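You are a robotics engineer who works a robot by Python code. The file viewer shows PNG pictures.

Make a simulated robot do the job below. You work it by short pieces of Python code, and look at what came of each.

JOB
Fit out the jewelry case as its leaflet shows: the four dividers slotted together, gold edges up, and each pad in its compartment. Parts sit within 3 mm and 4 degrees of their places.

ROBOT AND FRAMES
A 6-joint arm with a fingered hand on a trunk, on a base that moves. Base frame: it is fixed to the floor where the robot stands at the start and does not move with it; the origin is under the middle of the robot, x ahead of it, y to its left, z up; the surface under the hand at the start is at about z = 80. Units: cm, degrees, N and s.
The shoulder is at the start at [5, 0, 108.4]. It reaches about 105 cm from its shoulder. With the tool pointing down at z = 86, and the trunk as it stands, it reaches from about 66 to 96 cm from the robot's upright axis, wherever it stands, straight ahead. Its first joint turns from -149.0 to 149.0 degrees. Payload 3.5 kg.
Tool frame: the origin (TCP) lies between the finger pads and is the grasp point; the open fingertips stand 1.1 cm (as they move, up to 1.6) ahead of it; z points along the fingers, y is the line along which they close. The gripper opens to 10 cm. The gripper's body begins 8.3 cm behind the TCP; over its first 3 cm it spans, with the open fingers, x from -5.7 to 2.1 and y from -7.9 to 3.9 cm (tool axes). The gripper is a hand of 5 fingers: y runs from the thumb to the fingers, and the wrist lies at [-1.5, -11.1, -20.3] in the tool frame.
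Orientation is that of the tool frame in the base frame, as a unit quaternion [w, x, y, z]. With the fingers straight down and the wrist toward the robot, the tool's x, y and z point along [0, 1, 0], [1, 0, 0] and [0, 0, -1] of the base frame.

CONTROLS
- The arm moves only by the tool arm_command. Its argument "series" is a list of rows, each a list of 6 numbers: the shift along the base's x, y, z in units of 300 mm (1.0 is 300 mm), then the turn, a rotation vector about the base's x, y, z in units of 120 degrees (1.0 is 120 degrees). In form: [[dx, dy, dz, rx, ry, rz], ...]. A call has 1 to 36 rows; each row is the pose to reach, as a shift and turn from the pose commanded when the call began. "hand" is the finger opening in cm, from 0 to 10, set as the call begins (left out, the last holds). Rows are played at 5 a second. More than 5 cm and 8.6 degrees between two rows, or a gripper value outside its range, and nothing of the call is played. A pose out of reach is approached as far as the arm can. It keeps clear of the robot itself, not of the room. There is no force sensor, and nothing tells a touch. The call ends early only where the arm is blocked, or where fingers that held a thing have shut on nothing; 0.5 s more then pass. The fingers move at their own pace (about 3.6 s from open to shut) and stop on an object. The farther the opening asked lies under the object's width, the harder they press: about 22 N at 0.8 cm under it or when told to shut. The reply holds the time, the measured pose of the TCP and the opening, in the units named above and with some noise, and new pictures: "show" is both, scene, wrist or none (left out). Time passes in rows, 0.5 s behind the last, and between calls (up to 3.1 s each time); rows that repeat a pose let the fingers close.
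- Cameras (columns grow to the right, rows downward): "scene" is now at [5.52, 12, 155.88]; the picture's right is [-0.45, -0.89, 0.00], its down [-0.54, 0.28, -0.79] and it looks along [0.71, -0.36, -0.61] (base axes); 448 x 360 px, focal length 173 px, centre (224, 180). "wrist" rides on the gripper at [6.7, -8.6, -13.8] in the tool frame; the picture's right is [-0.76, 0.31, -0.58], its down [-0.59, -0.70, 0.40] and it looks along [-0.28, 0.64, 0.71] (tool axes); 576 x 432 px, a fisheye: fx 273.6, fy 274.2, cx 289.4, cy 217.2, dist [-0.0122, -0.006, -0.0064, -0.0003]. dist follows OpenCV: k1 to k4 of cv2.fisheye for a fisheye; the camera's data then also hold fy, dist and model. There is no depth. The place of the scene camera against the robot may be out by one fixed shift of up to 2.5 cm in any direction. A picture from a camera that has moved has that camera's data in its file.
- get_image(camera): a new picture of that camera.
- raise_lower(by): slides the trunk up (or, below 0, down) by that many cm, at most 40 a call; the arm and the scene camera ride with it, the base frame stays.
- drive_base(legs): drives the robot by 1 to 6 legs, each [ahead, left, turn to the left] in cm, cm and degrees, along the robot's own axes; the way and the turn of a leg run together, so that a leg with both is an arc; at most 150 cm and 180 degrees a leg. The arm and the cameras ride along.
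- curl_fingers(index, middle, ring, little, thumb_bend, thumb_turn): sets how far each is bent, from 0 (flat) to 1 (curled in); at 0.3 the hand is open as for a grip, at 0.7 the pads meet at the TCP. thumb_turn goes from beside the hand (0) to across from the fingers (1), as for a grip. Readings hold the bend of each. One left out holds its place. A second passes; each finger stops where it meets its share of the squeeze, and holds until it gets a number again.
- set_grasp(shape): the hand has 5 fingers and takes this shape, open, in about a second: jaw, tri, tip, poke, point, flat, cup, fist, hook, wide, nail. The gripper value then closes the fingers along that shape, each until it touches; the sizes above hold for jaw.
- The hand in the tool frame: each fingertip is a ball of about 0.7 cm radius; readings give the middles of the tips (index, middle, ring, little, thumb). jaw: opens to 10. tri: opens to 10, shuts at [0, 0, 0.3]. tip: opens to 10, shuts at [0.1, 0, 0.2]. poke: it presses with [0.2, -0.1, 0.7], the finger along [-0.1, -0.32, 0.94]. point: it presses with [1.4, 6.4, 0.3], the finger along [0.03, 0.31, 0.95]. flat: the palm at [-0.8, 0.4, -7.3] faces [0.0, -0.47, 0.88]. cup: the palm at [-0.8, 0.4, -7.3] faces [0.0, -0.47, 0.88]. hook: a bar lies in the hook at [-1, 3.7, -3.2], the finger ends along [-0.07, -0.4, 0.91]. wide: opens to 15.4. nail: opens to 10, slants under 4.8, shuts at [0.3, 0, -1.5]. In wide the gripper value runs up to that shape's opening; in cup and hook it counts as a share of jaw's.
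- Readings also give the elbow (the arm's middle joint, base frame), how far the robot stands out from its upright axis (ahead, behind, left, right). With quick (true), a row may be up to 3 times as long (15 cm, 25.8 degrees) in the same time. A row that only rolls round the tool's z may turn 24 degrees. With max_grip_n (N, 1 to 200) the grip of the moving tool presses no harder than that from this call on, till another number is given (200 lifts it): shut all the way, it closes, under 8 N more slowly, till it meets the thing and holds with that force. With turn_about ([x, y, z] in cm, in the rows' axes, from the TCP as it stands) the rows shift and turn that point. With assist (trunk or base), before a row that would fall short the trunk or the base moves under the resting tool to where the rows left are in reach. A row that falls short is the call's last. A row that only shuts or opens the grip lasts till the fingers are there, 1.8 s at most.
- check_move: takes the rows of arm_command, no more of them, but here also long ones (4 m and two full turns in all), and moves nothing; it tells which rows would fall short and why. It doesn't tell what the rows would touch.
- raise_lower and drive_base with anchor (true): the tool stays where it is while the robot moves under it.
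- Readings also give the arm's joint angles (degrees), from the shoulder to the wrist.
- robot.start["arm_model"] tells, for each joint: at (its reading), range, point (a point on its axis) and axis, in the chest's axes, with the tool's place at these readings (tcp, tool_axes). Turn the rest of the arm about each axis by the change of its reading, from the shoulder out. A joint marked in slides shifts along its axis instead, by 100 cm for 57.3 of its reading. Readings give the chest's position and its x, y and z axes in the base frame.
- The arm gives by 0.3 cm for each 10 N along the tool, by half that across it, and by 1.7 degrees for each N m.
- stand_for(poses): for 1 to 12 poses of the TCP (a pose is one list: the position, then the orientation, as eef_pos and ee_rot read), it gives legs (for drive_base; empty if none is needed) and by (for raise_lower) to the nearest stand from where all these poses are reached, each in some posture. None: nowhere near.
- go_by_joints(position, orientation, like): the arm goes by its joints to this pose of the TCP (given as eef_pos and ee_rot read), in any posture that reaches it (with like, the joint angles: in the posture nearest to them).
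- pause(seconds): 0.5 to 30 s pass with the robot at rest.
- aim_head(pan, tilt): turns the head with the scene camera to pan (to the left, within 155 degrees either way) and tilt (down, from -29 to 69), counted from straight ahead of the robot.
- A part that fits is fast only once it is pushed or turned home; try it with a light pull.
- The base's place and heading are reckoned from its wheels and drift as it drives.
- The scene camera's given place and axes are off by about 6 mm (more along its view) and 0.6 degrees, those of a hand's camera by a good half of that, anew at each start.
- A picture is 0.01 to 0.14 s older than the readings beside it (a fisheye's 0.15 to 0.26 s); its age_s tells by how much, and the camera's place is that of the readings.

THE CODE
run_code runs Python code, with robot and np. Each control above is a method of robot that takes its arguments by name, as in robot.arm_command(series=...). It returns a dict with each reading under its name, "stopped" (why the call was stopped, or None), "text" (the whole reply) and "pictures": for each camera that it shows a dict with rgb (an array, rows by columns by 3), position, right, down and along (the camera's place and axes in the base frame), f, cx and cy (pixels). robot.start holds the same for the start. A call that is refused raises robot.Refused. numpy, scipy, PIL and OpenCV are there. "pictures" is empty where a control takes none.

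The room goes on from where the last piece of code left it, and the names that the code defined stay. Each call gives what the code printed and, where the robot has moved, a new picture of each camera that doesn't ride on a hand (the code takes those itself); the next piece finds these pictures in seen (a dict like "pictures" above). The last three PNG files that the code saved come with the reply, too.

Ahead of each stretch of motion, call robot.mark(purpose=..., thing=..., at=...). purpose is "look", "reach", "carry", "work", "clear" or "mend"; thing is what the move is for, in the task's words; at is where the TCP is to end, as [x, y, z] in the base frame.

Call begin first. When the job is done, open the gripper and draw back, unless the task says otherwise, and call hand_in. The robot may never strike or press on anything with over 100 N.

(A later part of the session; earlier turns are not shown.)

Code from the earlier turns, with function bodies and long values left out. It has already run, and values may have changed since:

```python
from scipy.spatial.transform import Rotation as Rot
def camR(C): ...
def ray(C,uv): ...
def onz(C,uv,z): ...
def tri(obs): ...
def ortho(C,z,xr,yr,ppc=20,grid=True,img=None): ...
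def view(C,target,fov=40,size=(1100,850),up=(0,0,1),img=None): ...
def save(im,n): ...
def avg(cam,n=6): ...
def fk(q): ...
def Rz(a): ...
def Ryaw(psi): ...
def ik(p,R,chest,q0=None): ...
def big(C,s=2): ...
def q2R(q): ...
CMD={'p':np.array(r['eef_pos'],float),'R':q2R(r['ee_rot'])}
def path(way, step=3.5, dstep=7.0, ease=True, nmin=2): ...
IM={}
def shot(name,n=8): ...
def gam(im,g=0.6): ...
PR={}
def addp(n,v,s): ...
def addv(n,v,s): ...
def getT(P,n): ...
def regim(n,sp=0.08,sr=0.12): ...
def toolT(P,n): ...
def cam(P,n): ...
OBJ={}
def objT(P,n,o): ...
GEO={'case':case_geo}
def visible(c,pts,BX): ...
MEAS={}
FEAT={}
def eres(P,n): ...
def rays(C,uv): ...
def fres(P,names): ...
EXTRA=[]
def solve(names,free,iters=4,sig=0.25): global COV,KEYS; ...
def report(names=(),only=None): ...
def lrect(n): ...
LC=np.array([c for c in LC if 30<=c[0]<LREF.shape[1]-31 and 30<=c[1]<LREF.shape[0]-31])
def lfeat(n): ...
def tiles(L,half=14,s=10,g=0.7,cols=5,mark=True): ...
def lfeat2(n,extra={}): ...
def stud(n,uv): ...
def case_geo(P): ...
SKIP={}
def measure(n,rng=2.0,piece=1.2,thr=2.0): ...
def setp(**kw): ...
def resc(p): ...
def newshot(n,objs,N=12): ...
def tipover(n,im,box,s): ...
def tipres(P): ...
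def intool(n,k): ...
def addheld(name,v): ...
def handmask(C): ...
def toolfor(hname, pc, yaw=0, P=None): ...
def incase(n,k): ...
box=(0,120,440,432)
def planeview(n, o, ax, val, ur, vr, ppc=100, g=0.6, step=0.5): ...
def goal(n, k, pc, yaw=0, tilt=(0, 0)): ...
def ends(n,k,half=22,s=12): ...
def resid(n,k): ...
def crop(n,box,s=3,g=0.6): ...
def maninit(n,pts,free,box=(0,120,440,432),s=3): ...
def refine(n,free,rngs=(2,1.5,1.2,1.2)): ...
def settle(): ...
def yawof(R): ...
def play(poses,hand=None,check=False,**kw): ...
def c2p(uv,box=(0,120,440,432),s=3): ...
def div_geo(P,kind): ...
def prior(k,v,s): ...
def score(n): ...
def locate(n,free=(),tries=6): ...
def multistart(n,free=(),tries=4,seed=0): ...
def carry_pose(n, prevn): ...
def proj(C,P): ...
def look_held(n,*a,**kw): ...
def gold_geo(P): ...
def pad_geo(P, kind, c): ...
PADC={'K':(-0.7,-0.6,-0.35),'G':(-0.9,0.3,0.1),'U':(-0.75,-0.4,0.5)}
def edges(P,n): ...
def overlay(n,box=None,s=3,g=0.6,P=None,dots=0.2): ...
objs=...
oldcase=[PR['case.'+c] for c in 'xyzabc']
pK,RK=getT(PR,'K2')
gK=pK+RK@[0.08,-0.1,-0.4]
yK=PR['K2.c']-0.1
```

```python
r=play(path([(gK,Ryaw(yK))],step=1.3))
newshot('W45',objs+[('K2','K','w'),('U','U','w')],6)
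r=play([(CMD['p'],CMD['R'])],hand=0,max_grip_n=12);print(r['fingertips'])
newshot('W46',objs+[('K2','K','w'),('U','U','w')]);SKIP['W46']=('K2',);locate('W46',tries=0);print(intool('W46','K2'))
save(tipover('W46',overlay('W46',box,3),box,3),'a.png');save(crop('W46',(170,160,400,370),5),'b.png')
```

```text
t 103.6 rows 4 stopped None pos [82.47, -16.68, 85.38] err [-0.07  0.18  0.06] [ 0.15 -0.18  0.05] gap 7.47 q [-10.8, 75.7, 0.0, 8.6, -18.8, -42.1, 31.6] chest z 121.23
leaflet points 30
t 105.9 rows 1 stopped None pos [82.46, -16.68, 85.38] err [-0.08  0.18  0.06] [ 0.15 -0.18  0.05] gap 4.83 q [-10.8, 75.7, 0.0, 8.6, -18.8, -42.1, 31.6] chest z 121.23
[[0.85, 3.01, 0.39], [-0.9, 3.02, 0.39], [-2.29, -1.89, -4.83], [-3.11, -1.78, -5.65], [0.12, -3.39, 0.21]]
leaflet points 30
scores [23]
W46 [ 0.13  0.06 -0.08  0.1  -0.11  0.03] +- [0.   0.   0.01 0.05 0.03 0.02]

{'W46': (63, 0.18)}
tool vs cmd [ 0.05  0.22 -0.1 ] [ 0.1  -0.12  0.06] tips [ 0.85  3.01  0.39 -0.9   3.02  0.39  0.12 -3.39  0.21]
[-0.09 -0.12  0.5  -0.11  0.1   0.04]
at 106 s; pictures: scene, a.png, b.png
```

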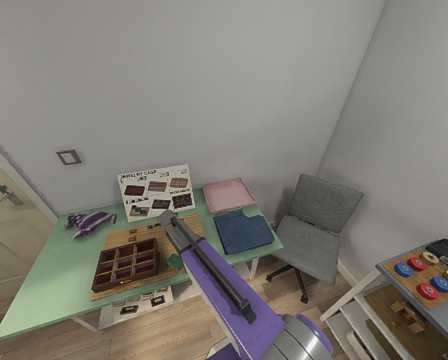

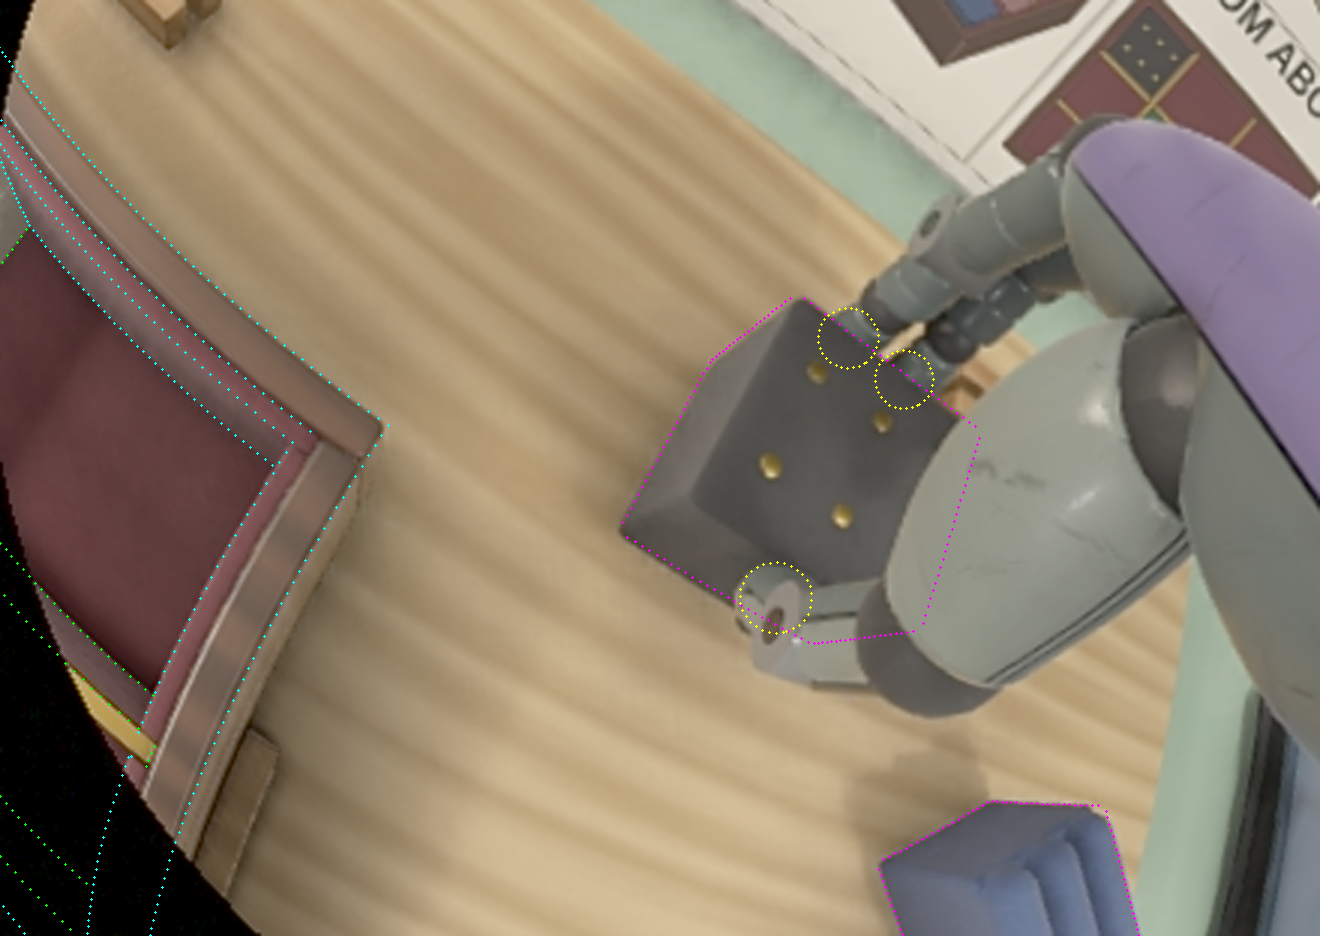

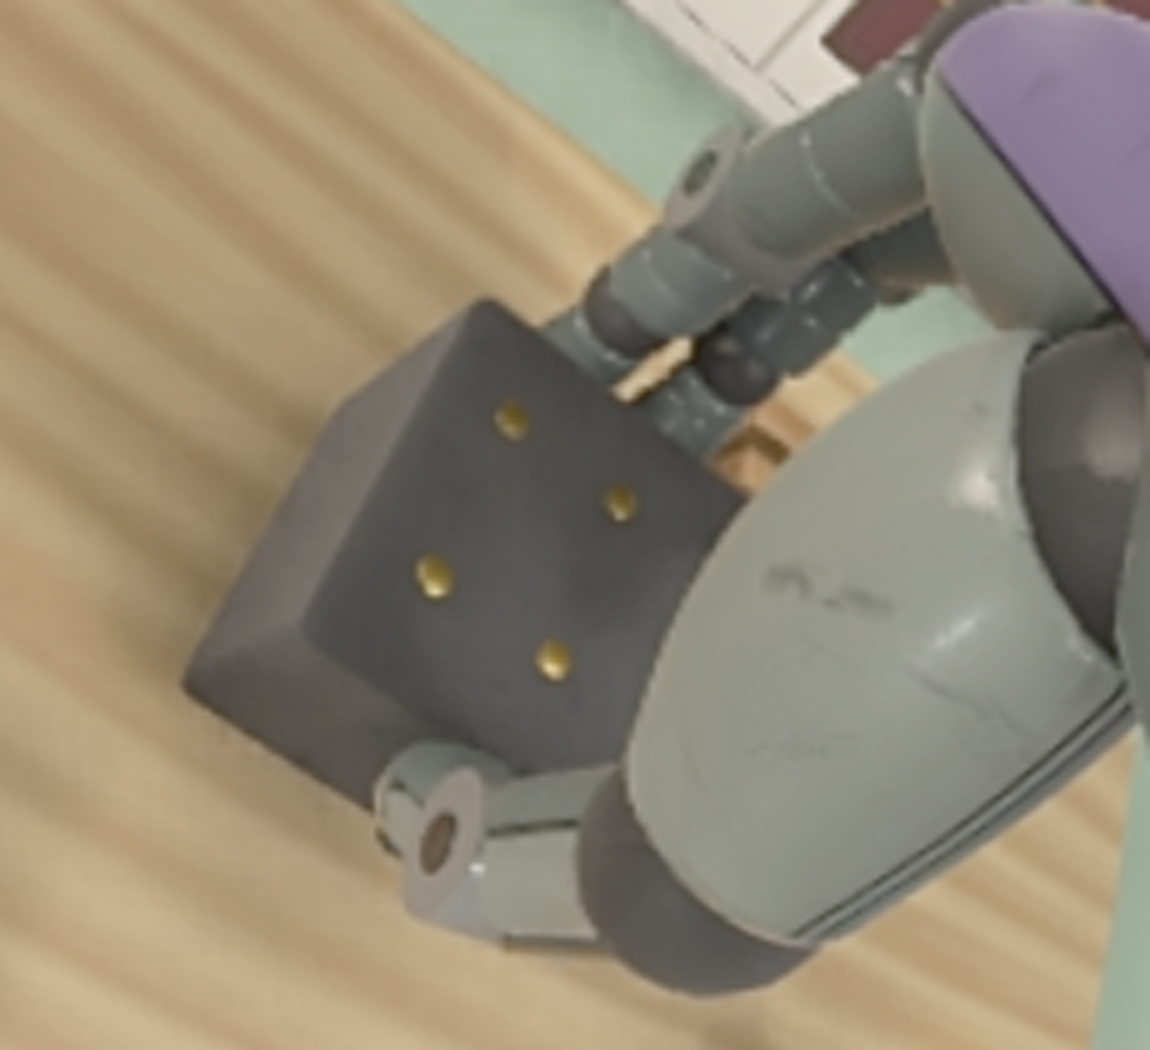

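```python
v=intool('W46','K2');v[0]-=0.08;addv('hK46',v,[.15,.1,.06,1,2,3])
jx=PR['ox']-PR['wt']-PR['lt'];jy=PR['oy']-PR['wt']-PR['lt']
CEN={'K':((PR['gx1']+0.02+0.2+jx)/2,(PR['gy1']-0.02+0.2+jy)/2),'G':((PR['gx1']+PR['gx2'])/2+0.03,(PR['gy1']+PR['gy2'])/2-0.04),'U':((PR['gx2']+0.03-0.2-jx)/2,(PR['gy2']-0.04-0.2-jy)/2)};print(CEN)
pT,RT=toolfor('hK46',(*CEN['K'],PR['K_h']+0.55));print(pT)
p0=CMD['p'].copy();R_=CMD['R'];RT=Rz(PR['case.c']-PR['K2.c'])@R_
way=[(p0+[0,0,2.5],R_),(p0+[-0.1,1.2,6.2],R_)]
for ff in (0.3,0.85):
    p=p0+(pT-p0)*ff;p[2]=92.2 if ff<0.5 else 91.6;way.append((p,RT))
way.append((pT,RT))
poses=path(way,step=2.6)
ck=play(poses,check=True);print(ck['text'])
if ck['text'].startswith('every row'):
    robot.mark(purpose='carry',thing='black pad',at=[float(pT[0]),float(pT[1]),87.2])
    r=play(poses);print(r['fingertips']);settle()
    addv('hK47',v,[.15,.1,.06,1,2,3]);newshot('W47',objs+[('hK47','K','tool')],16);regim('W47',0.15,0.2)
    locate('W47',['hK47'],tries=2);resid('W47','hK47')
    save(overlay('W47',box,3),'a.png');save(crop('W47',(170,160,400,370),5),'b.png')
```

```text
{'K': (np.float64(5.208810579974062), np.float64(9.002077164440136)), 'G': (np.float64(-0.5291622278304771), np.float64(1.583144258026777)), 'U': (np.float64(-5.74297280780454), np.float64(-7.4089329064133596))}
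[79.   14.59 90.47]
every row is in reach
fingertips at the last pose, as now bent (base frame): [[82.0, 14.9, 90.1], [81.8, 13.3, 90.1], [76.7, 12.7, 95.3], [76.7, 11.9, 96.2], [75.6, 15.3, 90.2]]
t 109.6 rows 16 stopped None pos [79.09, 14.69, 90.4] err [ 0.09  0.1  -0.07] [ 0.07 -0.09  0.02] gap 4.83 q [-37.1, 81.6, 0.0, 13.4, -30.9, -58.0, 57.5] chest z 121.28
[[0.9, 3.0, 0.33], [-0.81, 3.12, 0.37], [-2.34, -1.96, -5.56], [-3.19, -1.68, -6.22], [-0.18, -3.39, 0.35]]
t 110.1 err [ 0.1   0.09 -0.07] [ 0.07 -0.09  0.02] 4.78
leaflet points 35
scores [52, 52, 61]
hK47 [-0.26 -0.12  0.5   0.25  0.11  0.67] +- [0.07 0.03 0.06 0.48 1.31 0.38]
W47 [ 0.06 -0.09 -0.03 -0.2   0.02 -0.1 ] +- [0.01 0.   0.02 0.05 0.02 0.02]

{'W47': (229, 0.26)}
tool vs cmd [ 0.18  0.14 -0.17] [-0.18 -0.05 -0.07] tips [ 0.9   3.    0.33 -0.73  2.97  0.44 -0.18 -3.39  0.35]
(154, 'pad0b') [0.02, 0.02, -0.08, 0.01, -0.03]
(156, 'pad1b') [0.02, 0.02, 0.01]
(157, 'off') [-0.75]
(163, 'pad2v') [0.32, -0.08, 0.0, -0.02]
at 110 s; pictures: scene, a.png, b.png
```

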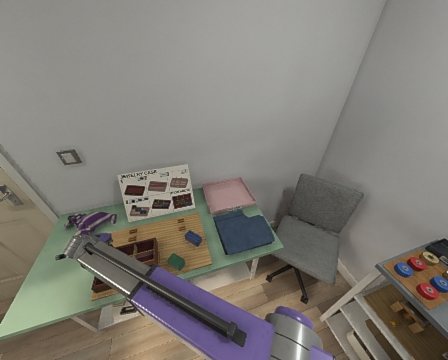

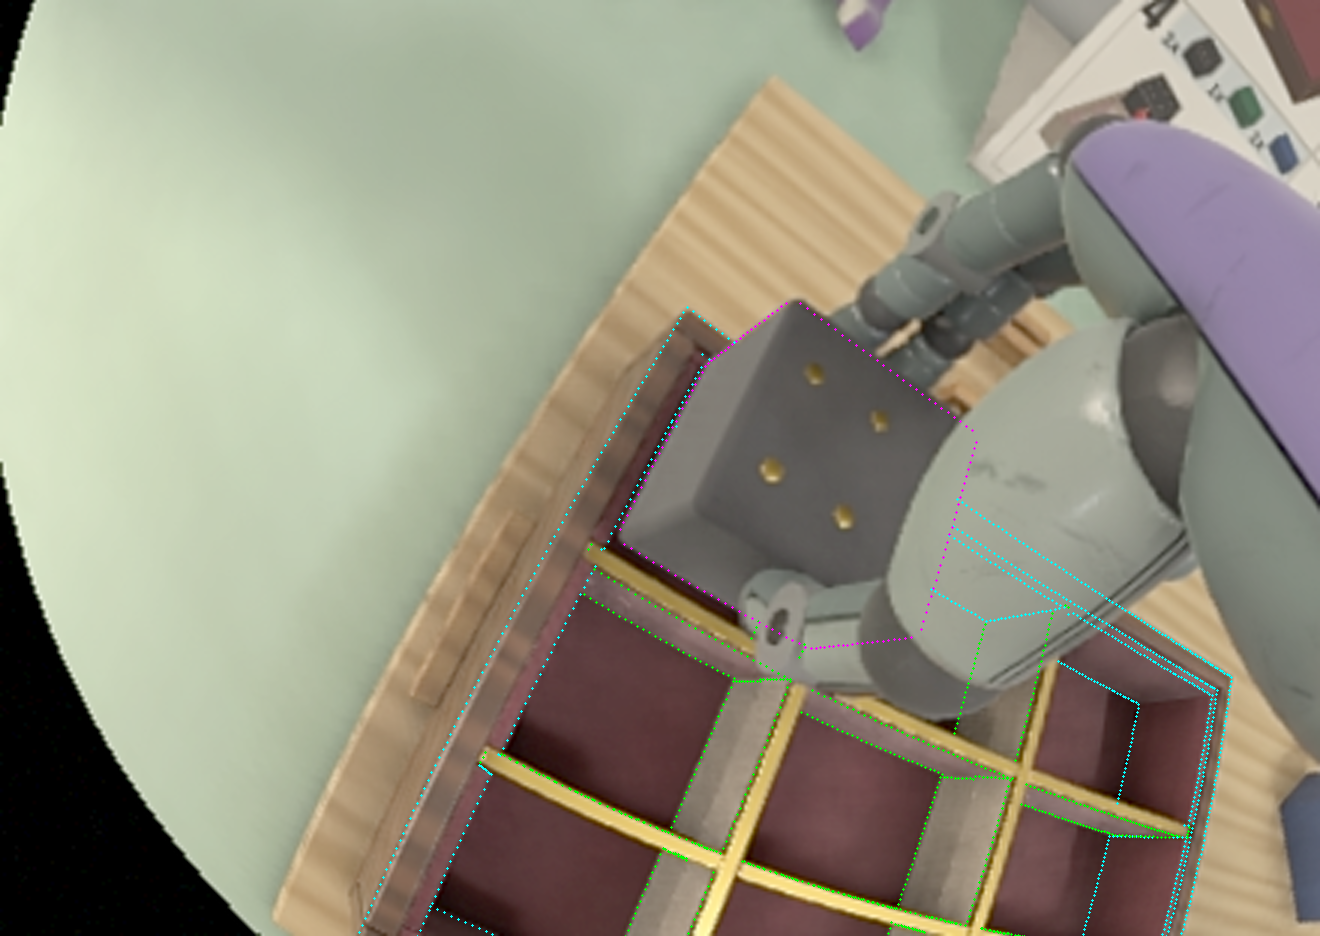

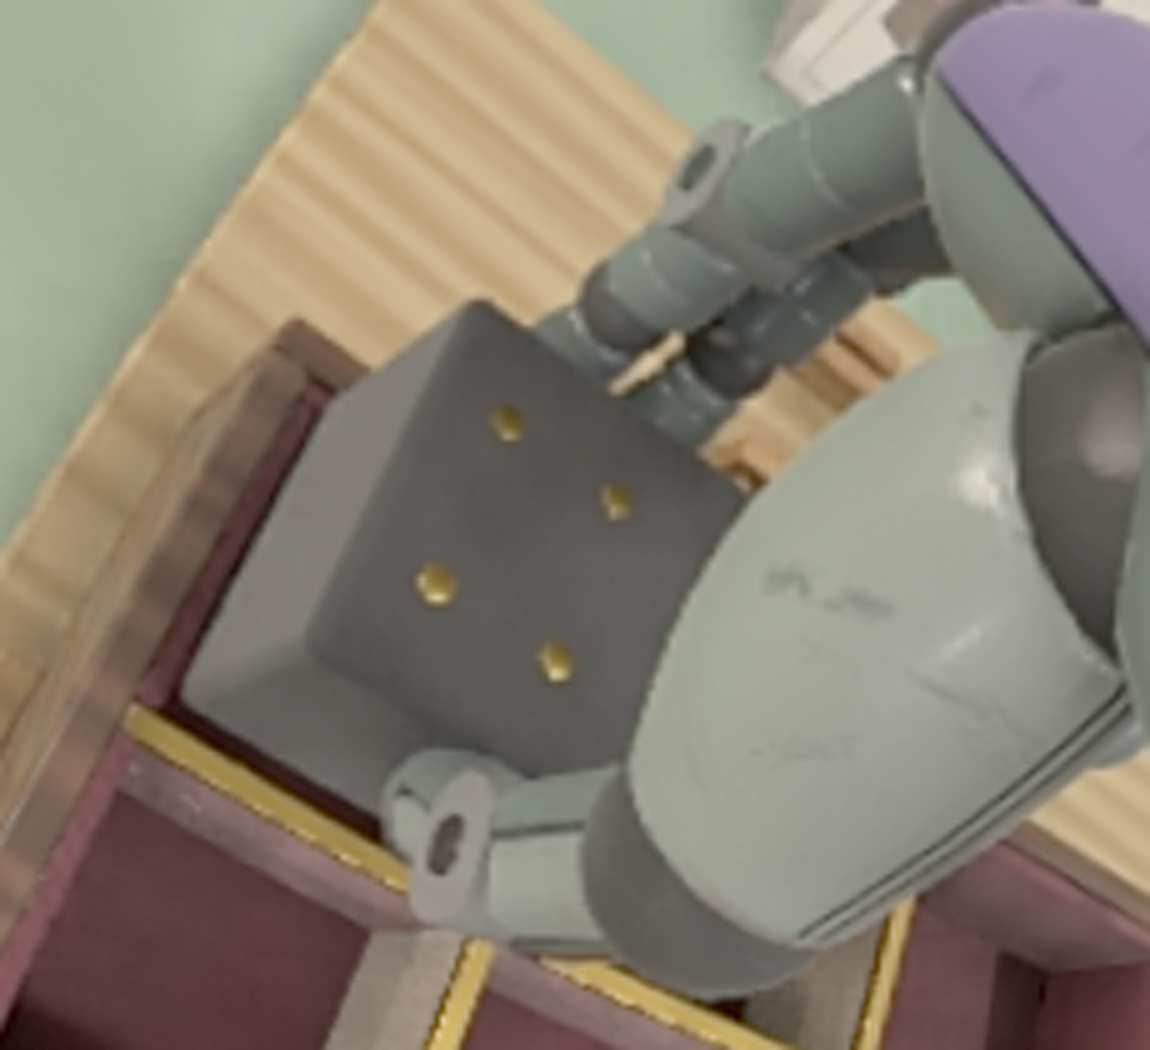

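```python
def gold_geo2(P,kind):
    E,B=div_geo(P,kind);L=P['LL'] if kind in 'AB' else P['LS'];t=P['gt']
    sl=sorted({'A':[P['gy1'],P['gy2']],'B':[-P['gy1'],-P['gy2']],'C':[-P['gx1'],-P['gx2']],'D':[P['gx1'],P['gx2']]}[kind])
    sg=[(-L+0.4,sl[0]-.4),(sl[0]+.4,sl[1]-.4),(sl[1]+.4,L-.4)]
    return [('gtop',(s*t,a,0.256),(s*t,b,0.256),(-s,0,0),(0.7,0.7,0)) for s in (-1,1) for a,b in sg]+[('floor',(s*0.2,a,-P['dh']+0.005),(s*0.2,b,-P['dh']+0.005),None,None) for s in (-1,1) for a,b in sg],B
zz=PR['dh']-PR['dep']
for kd,vv in {'A':[PR['gx1']+.02,0,zz,0,0,0],'B':[PR['gx2']+.02,0,zz,0,0,180],'C':[0,PR['gy1']-.03,zz,0,0,90],'D':[0,PR['gy2']-.04,zz,0,0,-90]}.items():
    GEO['g'+kd]=(lambda P,k=kd:gold_geo2(P,k));addv('g'+kd,vv,[.035,.035,.04,.05,.5,.15])
objs=[('case','case','w')]+[('g'+kd,'g'+kd,'case') for kd in 'ABCD']
def padcase(n,k):
    o=[o for o in OBJ[n] if o[0]==k][0];p,R=objT(PR,n,o);cp,cR=getT(PR,'case');p=cR.T@(p-cp);R=cR.T@R;kd=o[1]
    b=p+R@[0,0,-PR[kd+'_h']];print(k,'top',p,Rot.from_matrix(R).as_euler('xyz',degrees=True),'bottom',b,'off',b[:2]-CEN[kd])
OBJ['W47']=objs+[('hK47','K','tool')];FEAT['W47'][:]=np.nan
# studs: local places from the still picture
def stud2(n,uv,h=6):
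    im=IM[n]['rgb'].astype(float);u,v=np.round(uv).astype(int);p=im[v-h:v+h+1,u-h:u+h+1];w=np.clip((p[...,0]-p[...,2])/(p[...,0]+10)-0.12,0,0.25)
    return np.array([(w.sum(0)*np.arange(u-h,u+h+1)).sum(),(w.sum(1)*np.arange(v-h,v+h+1)).sum()])/w.sum()
SL=np.array([(sx*1.19,y,0.1) for sx in (1,-1) for y in (1.81,0)])
pK0,RK0=getT(PR,'K');c23=cam(PR,'W23');print([RK0.T@(onz(c23,stud2('W23',FEAT['W23'][len(LC)+2+i],8),85.82)-pK0) for i in range(6)])
STUD={}
def studres(P):
    o=[np.zeros(0)]
    for n,uv in STUD.items():
        p,R=objT(P,n,OBJ[n][-1]);o.append(((proj(cam(P,n),p+SL@R.T)-uv)/0.35).ravel())
    return np.concatenate(o)
EXTRA.append(studres)
def findstuds(n):
    p,R=objT(PR,n,OBJ[n][-1]);STUD.clear();STUD[n]=np.array([stud2(n,stud2(n,u)) for u in proj(cam(PR,n),p+SL@R.T)])
findstuds('W47');locate('W47',['hK47'],tries=4);padcase('W47','hK47')
measure('W47',1.2);solve(['W47'],['W47','hK47','gA','gB','gC','gD']);report(['W47']);padcase('W47','hK47');print(studres(PR))
save(overlay('W47',box,3),'a.png')
```

```text
[array([1.17, 1.82, 0.14]), array([1.17, 0.02, 0.14]), array([ 1.17, -1.77,  0.14]), array([-1.21,  1.81,  0.13]), array([-1.22,  0.02,  0.13]), array([-1.22, -1.77,  0.13])]
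scores [85, 85, 85, 85, 85]
hK47 [-0.31 -0.16  0.57  1.23 -0.53  1.06] +- [0.03 0.02 0.04 0.22 0.28 0.24]
W47 [ 0.   -0.08  0.08  0.   -0.05 -0.09] +- [0.01 0.01 0.02 0.05 0.09 0.02]

{'W47': (222, 0.17)}
tool vs cmd [ 0.12  0.16 -0.06] [ 0.03 -0.12 -0.05] tips [ 0.9   3.    0.33 -0.73  2.97  0.44 -0.18 -3.39  0.35]
hK47 top [5.16 9.14 4.98] [ 1.37 -0.61  0.9 ] bottom [5.21 9.24 0.56] off [0.   0.24]
hK47 [-0.31 -0.16  0.56  1.28 -0.57  1.08] +- [0.03 0.02 0.04 0.23 0.29 0.26]
W47 [ 0.03 -0.1   0.06 -0.07 -0.03 -0.21] +- [0.03 0.01 0.04 0.09 0.12 0.04]
gA [ 2.22 -0.   -0.59  0.    0.12 -0.16] +- [0.02 0.03 0.04 0.05 0.5  0.06]
gB [ -3.29  -0.    -0.59   0.     0.01 179.81] +- [0.02 0.03 0.04 0.05 0.5  0.08]
gC [ 0.    5.82 -0.59  0.   -0.04 90.  ] +- [0.03 0.02 0.03 0.05 0.49 0.13]
gD [ -0.    -2.63  -0.58   0.     0.02 -90.04] +- [0.03 0.03 0.03 0.05 0.49 0.13]

{'W47': (166, 0.14)}
hK47 top [5.2  9.13 4.95] [ 1.35 -0.63  0.81] bottom [5.24 9.23 0.53] off [0.03 0.23]
[-1.01 -0.55 -0.29  0.06 -0.09 -0.27  0.18  0.08]
at 110 s; pictures: a.png
```

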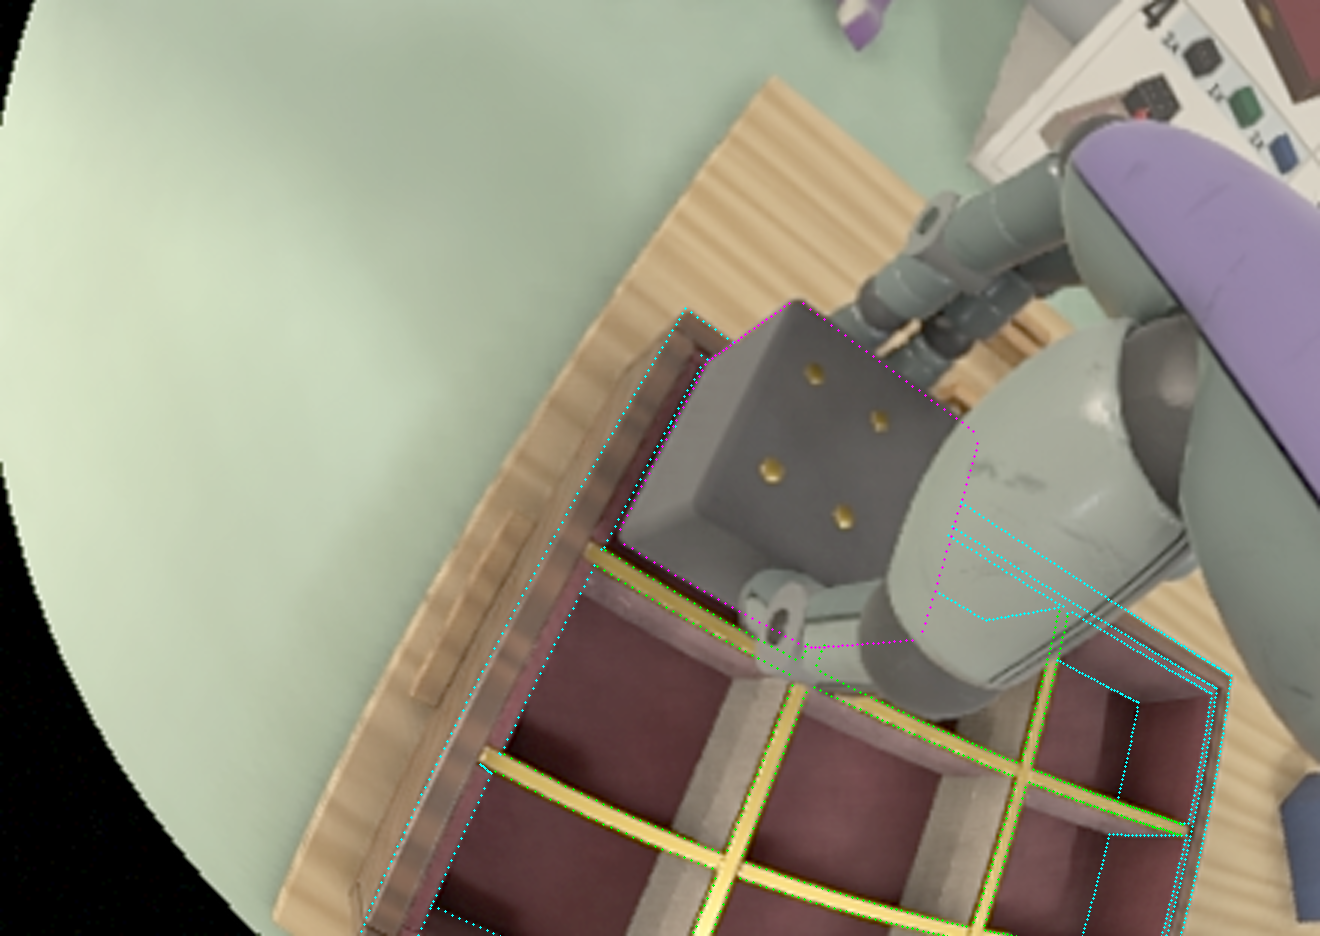

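```python
def look_pad(n,prevn,prev,kind,objs,N=12):
    k='h'+kind+n[1:];addv(k,[PR[prev+'.'+c] for c in 'xyzabc'],[.1,.08,.05,1.2,1.5,2])
    newshot(n,objs+[(k,kind,'tool')],N);FEAT[n][:]=np.nan;carry_pose(n,prevn)
    STUD.clear()
    if kind=='K': findstuds(n)
    locate(n,[k],tries=2);padcase(n,k);return k
g=goal('W47','hK47',(*CEN['K'],PR['K_h']-0.02),tilt=(0.2,-0.1));print(g[0]-CMD['p'])
r=play(path([g],nmin=3));settle()
k=look_pad('W48','W47','hK47','K',objs)
save(crop('W48',(170,160,400,370),5),'b.png')
```

```text
[-0.01 -0.14 -0.55]
t 111.1 rows 3 stopped None pos [78.91, 14.51, 89.93] err [-0.08  0.07  0.02] [ 0.43 -0.32  0.11] gap 4.99 q [-37.3, 81.3, 0.0, 13.6, -31.4, -58.9, 58.2] chest z 121.28
t 111.6 err [-0.09  0.07  0.02] [ 0.35 -0.4   0.11] 4.99
leaflet points 37
scores [88, 88, 88]
hK48 [-0.37 -0.1   0.63  0.24  1.3  -0.57] +- [0.02 0.02 0.04 0.22 0.28 0.25]
W48 [ 0.09  0.04  0.01  0.08  0.   -0.18] +- [0.01 0.01 0.02 0.05 0.09 0.02]

{'W48': (222, 0.18)}
tool vs cmd [ 0.04  0.11 -0.09] [ 0.27 -0.29 -0.19] tips [ 0.74  3.04  0.36 -0.73  2.97  0.44  0.02 -3.42  0.3 ]
hK48 top [5.04 9.01 4.46] [-0.5   1.6  -1.69] bottom [4.92 8.97 0.04] off [-0.29 -0.03]
at 112 s; pictures: scene, b.png
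```

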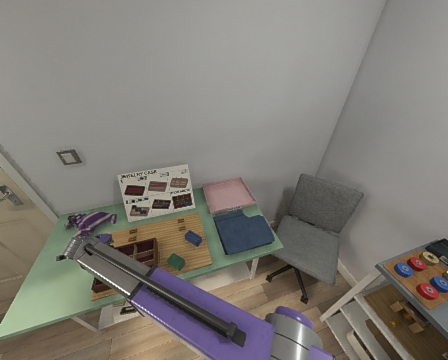

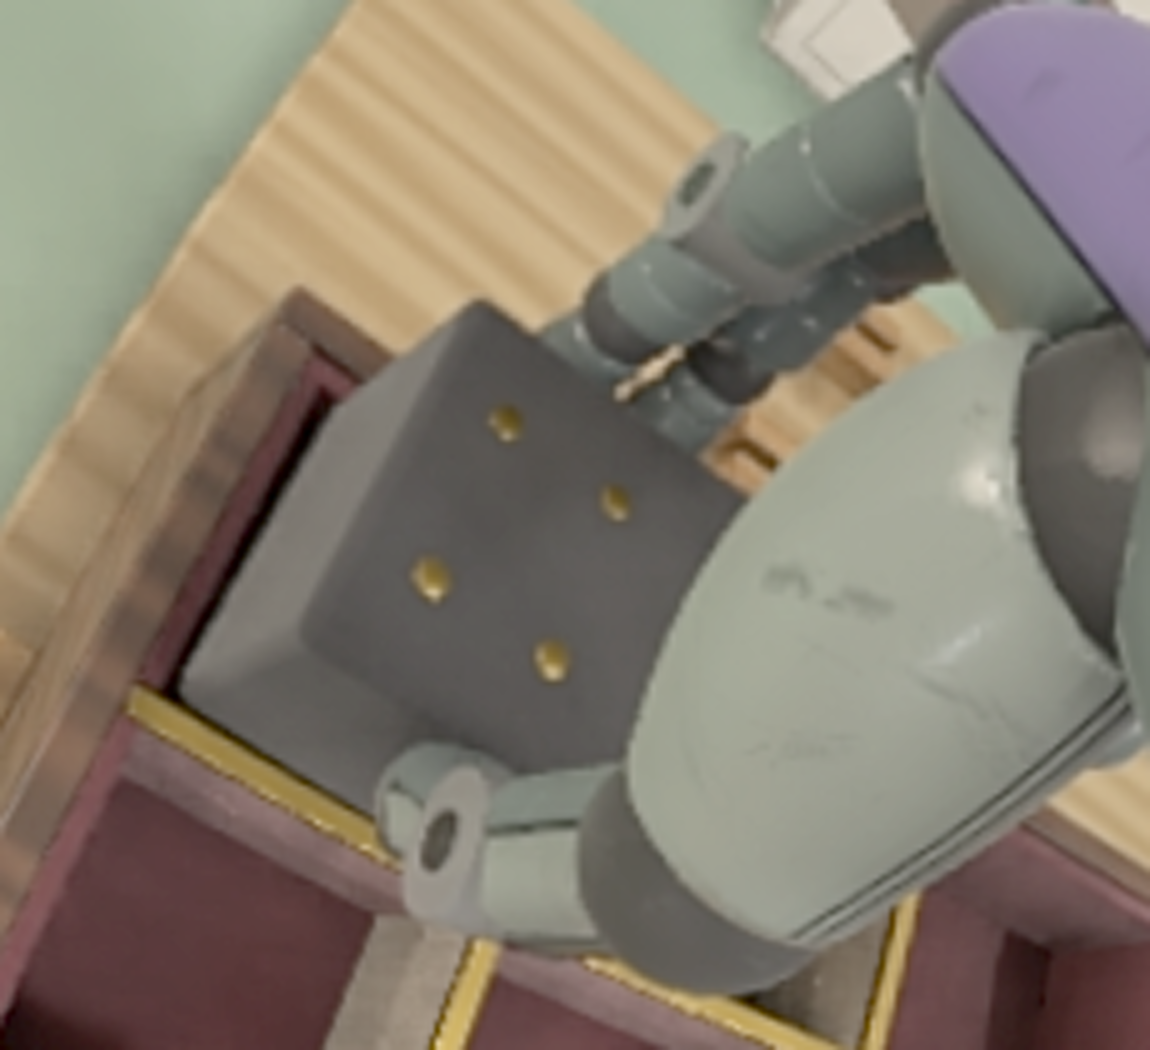

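```python
g1=goal('W48',k,(CEN['K'][0]+0.01,CEN['K'][1],PR['K_h']+0.0),tilt=(-0.2,0.5),yaw=-0.2)
g2=(g1[0]+[0,0,-0.9],g1[1]);print(g1[0]-CMD['p'])
r=play([g1,(g1[0]*0.85+g2[0]*0.15,g1[1]),(g1[0]*0.5+g2[0]*0.5,g1[1]),g2]);settle()
k=look_pad('W49','W48',k,'K',objs)
save(crop('W49',(170,160,400,370),5),'b.png')
```

```text
[ 0.19 -0.02 -0.03]
t 112.7 rows 4 stopped None pos [79.15, 14.62, 88.77] err [-0.02  0.2  -0.22] [ 0.18 -0.05  0.17] gap 4.95 q [-37.2, 80.4, 0.0, 13.5, -31.8, -56.8, 57.5] chest z 121.28
t 113.2 err [-0.01  0.2  -0.19] [0.19 0.11 0.17] 4.95
leaflet points 36
scores [80, 80, 80]
hK49 [-0.37 -0.13  0.63  0.82  0.44 -0.11] +- [0.03 0.02 0.04 0.43 0.75 0.37]
W49 [ 0.19 -0.   -0.1  -0.07 -0.12 -0.16] +- [0.01 0.01 0.02 0.05 0.09 0.02]

{'W49': (199, 0.16)}
tool vs cmd [-0.    0.2  -0.04] [ 0.12 -0.06 -0.06] tips [ 0.74  3.04  0.36 -0.73  2.97  0.44  0.02 -3.42  0.3 ]
hK49 top [5.16 9.06 3.59] [ 0.18 -0.15  0.39] bottom [ 5.18  9.08 -0.84] off [-0.03  0.08]
at 113 s; pictures: scene, b.png
```

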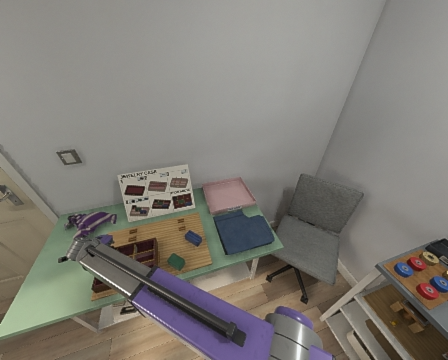

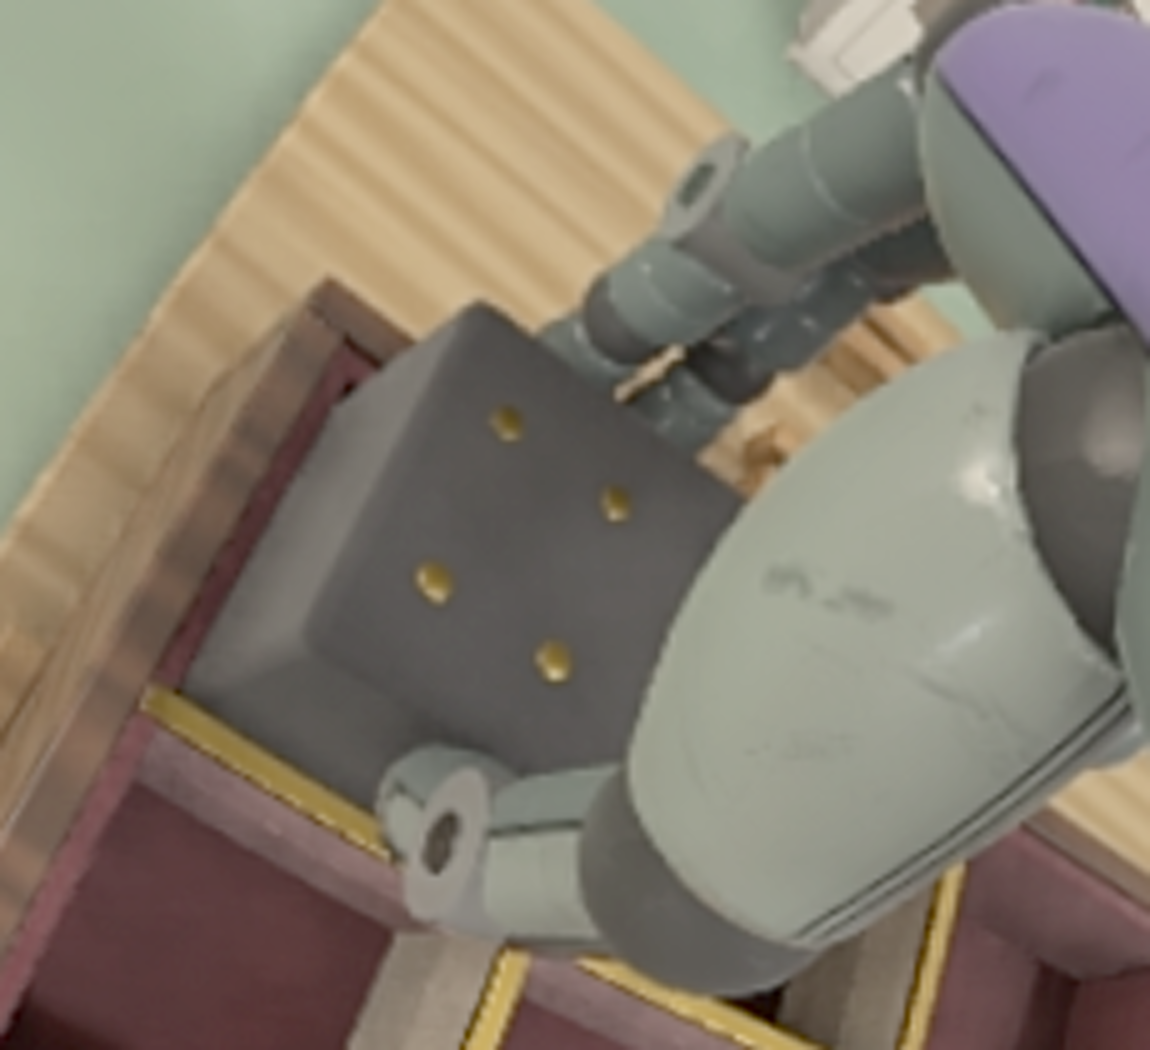

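```python
g=goal('W49',k,(CEN['K'][0],CEN['K'][1],1.9),tilt=(0,0),yaw=0.1);print(g[0]-CMD['p'])
r=play(path([g],nmin=4))
robot.mark(purpose='clear',thing='black pad',at=[float(x) for x in CMD['p']+[0,0,2.5]])
r=play([(CMD['p'],CMD['R'])],hand=6.8)
STUD.clear()
addv('Kin',[*CEN['K'],PR['K_h']-PR['dep'],0,0,0],[.15,.15,.4,1.5,1.5,2])
newshot('W50',objs+[('Kin','K','case')]);FEAT['W50'][:]=np.nan;carry_pose('W50','W49');multistart('W50',['Kin'],1)
save(overlay('W50',(170,160,400,370),5),'b.png')
```

```text
[ 0.03 -0.08 -1.69]
t 114.3 rows 4 stopped None pos [79.15, 14.57, 87.36] err [-0.06  0.22  0.06] [ 0.26 -0.15  0.05] gap 4.95 q [-37.1, 79.1, 0.0, 13.7, -32.3, -55.9, 58.6] chest z 121.28
t 116.0 rows 1 stopped None pos [79.17, 14.52, 87.31] err [-0.04  0.17  0.01] [ 0.26 -0.15 -0.03] gap 6.81 q [-37.1, 79.1, 0.0, 13.7, -32.4, -55.9, 58.7] chest z 121.28
leaflet points 40
scores [62, 62]
at 116 s; pictures: scene, b.png
```

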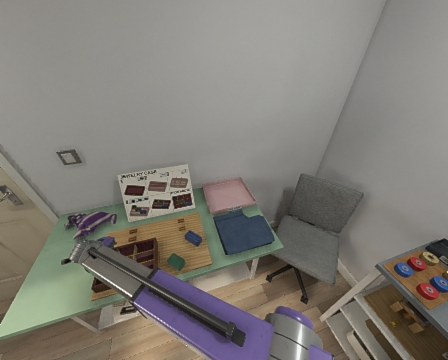

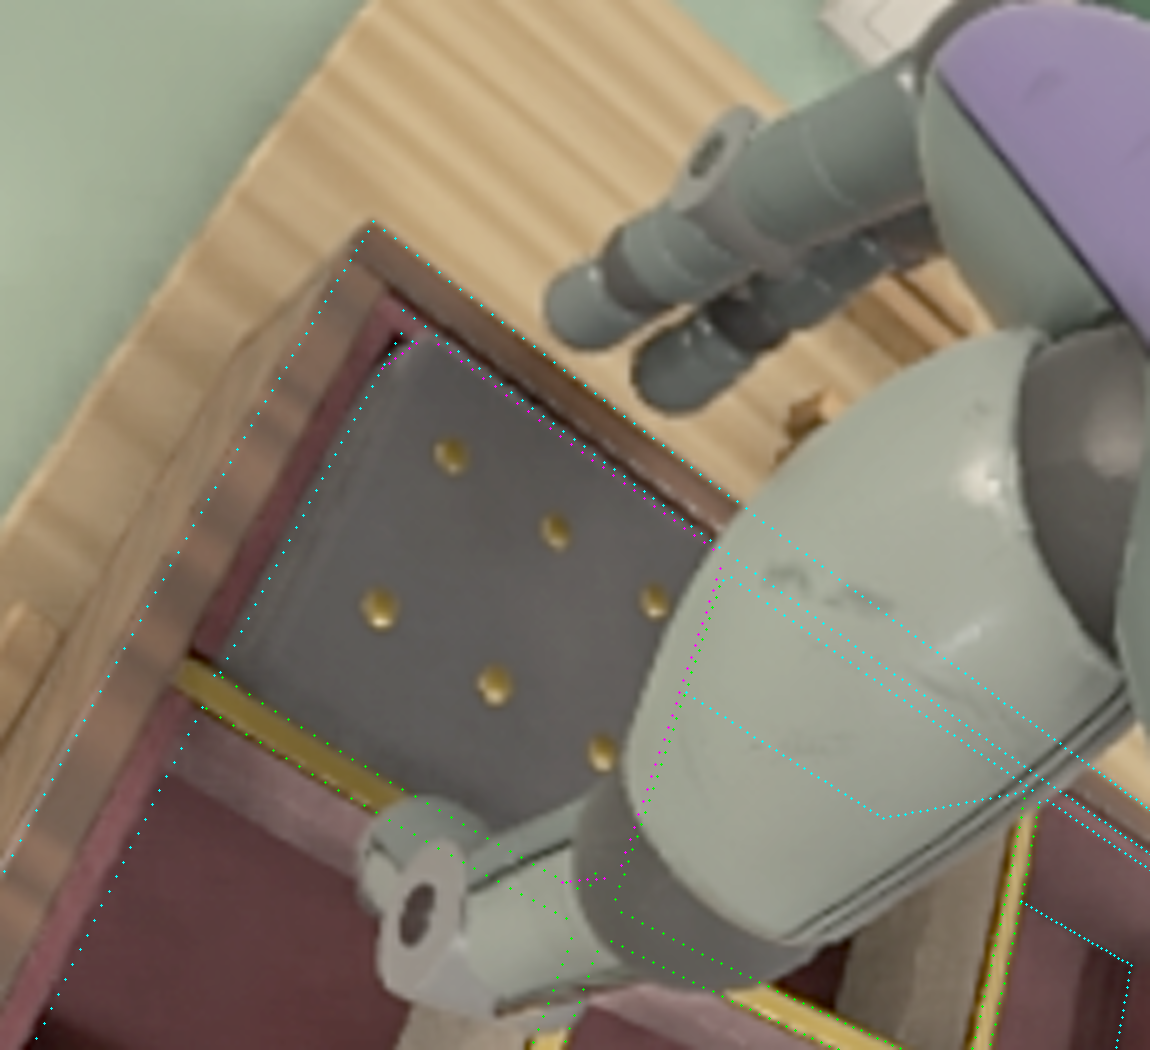

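```python
findstuds('W50');measure('W50',2);solve(['W50'],['Kin']);report();padcase('W50','Kin');STUD.clear()
objs=objs+[('Kin','K','case')]
pG,RG_=getT(PR,'G');gG=pG+RG_@[0.15,-0.1,0];gG[2]=85.72-0.6;print(gG);yG=PR['G.c']
robot.mark(purpose='reach',thing='green pad',at=[float(x) for x in gG])
p0=CMD['p'].copy();y0=yawof(CMD['R'])
way=[(p0+[-0.3,-0.6,2.2],CMD['R'])]
for f in (0.2,0.5,0.85):
    p=p0+(gG-p0)*f;p[2]=90.5 if f<0.8 else 89.6;way.append((p,Ryaw(y0+(yG-y0)*f)))
way+=[(gG+[0,0,2.9],Ryaw(yG))]
poses=path(way,step=3.0,dstep=7.5)
ck=play(poses+[(gG,Ryaw(yG)),(gG+[0,0,3.5],Ryaw(yG)),(gG+[0,0,6.5],Ryaw(yG))],check=True);print(ck['text'])
if ck['text'].startswith('every row'):
    r=play(poses);settle()
    newshot('W51',objs+[('G','G','w'),('U','U','w')]);FEAT['W51'][:]=np.nan;regim('W51',0.15,0.2);multistart('W51',['G','U'],2);save(tipover('W51',overlay('W51',box,3),box,3),'a.png');print(intool('W51','G'))
```

```text
Kin [ 5.14  9.04  0.67  0.98 -2.1   0.99] +- [0.06 0.05 0.11 0.99 0.76 0.48]

{}
Kin top [5.14 9.04 0.67] [ 0.98 -2.1   0.99] bottom [ 5.3   9.12 -3.76] off [0.09 0.12]
[ 62.03 -14.57  85.12]
every row is in reach
fingertips at the last pose, as now bent (base frame): [[65.0, -17.4, 91.3], [63.7, -18.4, 91.3], [59.0, -14.5, 95.9], [58.3, -15.0, 96.6], [59.6, -11.0, 91.4]]
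t 119.3 rows 14 stopped None pos [62.02, -14.54, 88.08] err [-0.01  0.03  0.06] [ 0.21 -0.3   0.39] gap 6.82 q [-26.4, 75.1, 0.0, 1.0, -38.4, -73.0, 93.0] chest z 121.21
t 119.8 err [0.01 0.05 0.07] [ 0.21 -0.3   0.39] 6.82
leaflet points 2
scores [40, 40, 40]
[-0.02  0.05 -2.3  -0.22  0.08 -0.24]
at 120 s; pictures: scene, a.png
```

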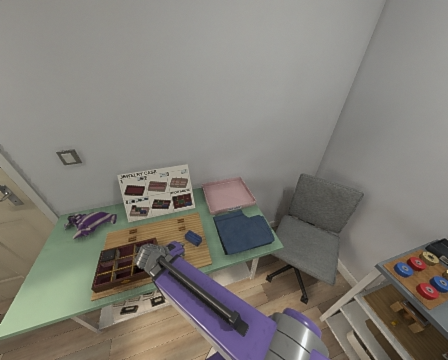

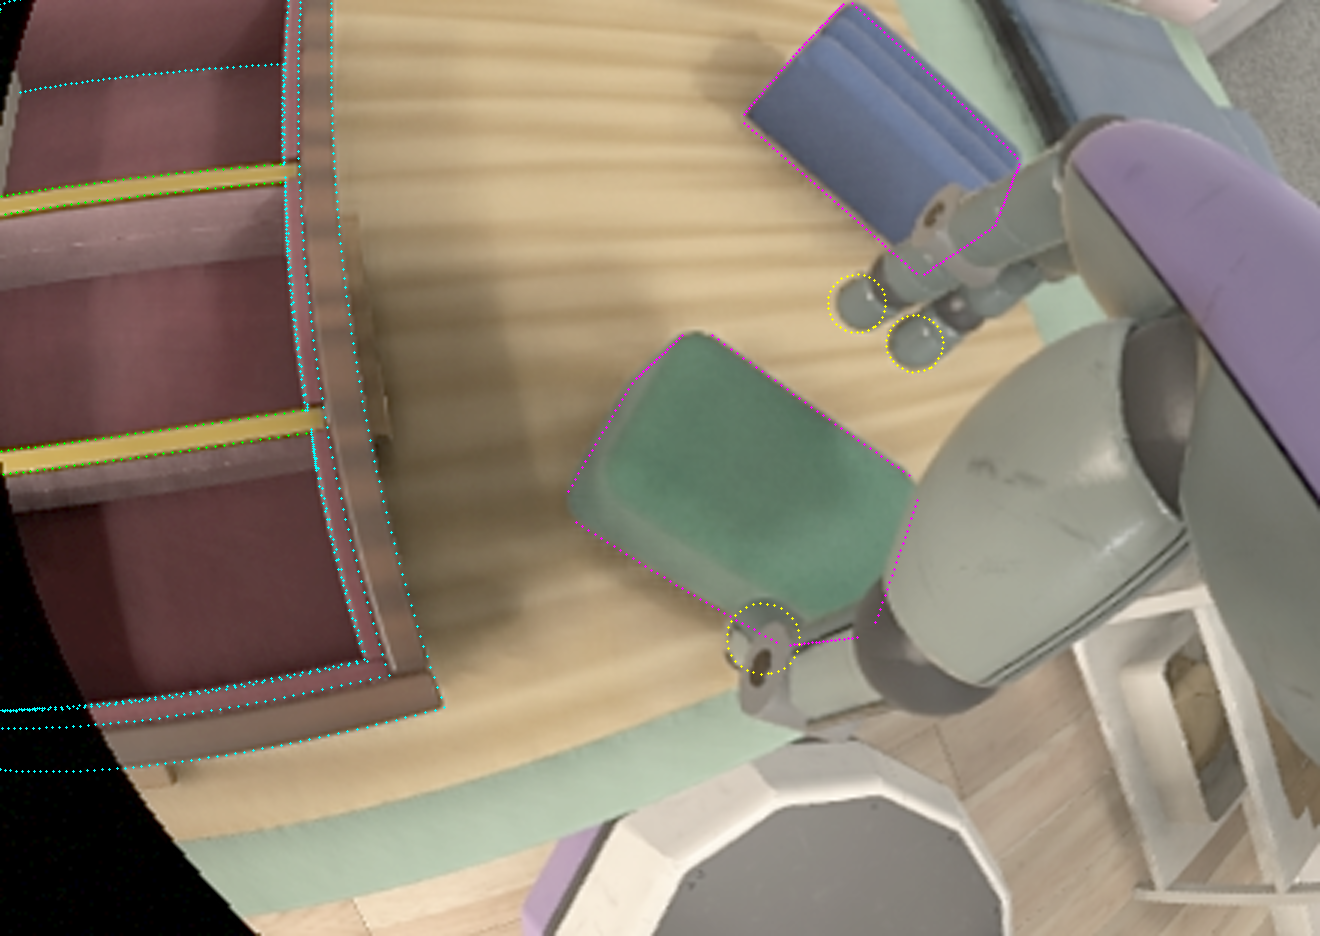

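```python
for rng in (2,1.5):
    measure('W51',rng,piece=0.8);solve(['W0','W2','W3','W20','W22','W51'],['G','G_a','G_b','G_h','G_r'])
report(['W51'])
r=play(path([(gG,Ryaw(yG))],step=1.3))
r=play([(CMD['p'],CMD['R'])],hand=0,max_grip_n=12);print(r['fingertips'])
newshot('W52',objs+[('U','U','w'),('G','G','w')]);FEAT['W52'][:]=np.nan;carry_pose('W52','W51');multistart('W52',['G'],1);print(intool('W52','G'))
save(tipover('W52',overlay('W52',box,3),box,3),'a.png')
```

```text
G [ 62.09 -14.33  85.93   0.03  -0.03 -55.7 ] +- [0.01 0.01 0.03 0.1  0.1  0.14]
G_a=2.394(0.010) G_b=3.832(0.015) G_h=4.434(0.053) G_r=0.677(0.060)
{'W51': (232, 0.28)}
t 121.0 rows 4 stopped None pos [62.17, -14.49, 85.21] err [0.14 0.08 0.09] [ 0.21 -0.3   0.39] gap 6.82 q [-26.4, 72.0, 0.0, 1.5, -39.1, -70.6, 95.0] chest z 121.21
t 123.1 rows 1 stopped None pos [62.17, -14.49, 85.25] err [0.14 0.08 0.13] [ 0.21 -0.3   0.39] gap 4.32 q [-26.4, 72.0, 0.0, 1.5, -39.1, -70.6, 95.0] chest z 121.21
[[0.8, 2.73, 0.44], [-0.93, 2.61, 0.41], [-2.32, -1.87, -4.81], [-3.17, -1.7, -5.69], [-0.02, -3.31, 0.47]]
leaflet points 0
scores [52, 52]
[-0.13  0.11  0.83 -0.62 -0.54 -0.17]
at 123 s; pictures: scene, a.png
```

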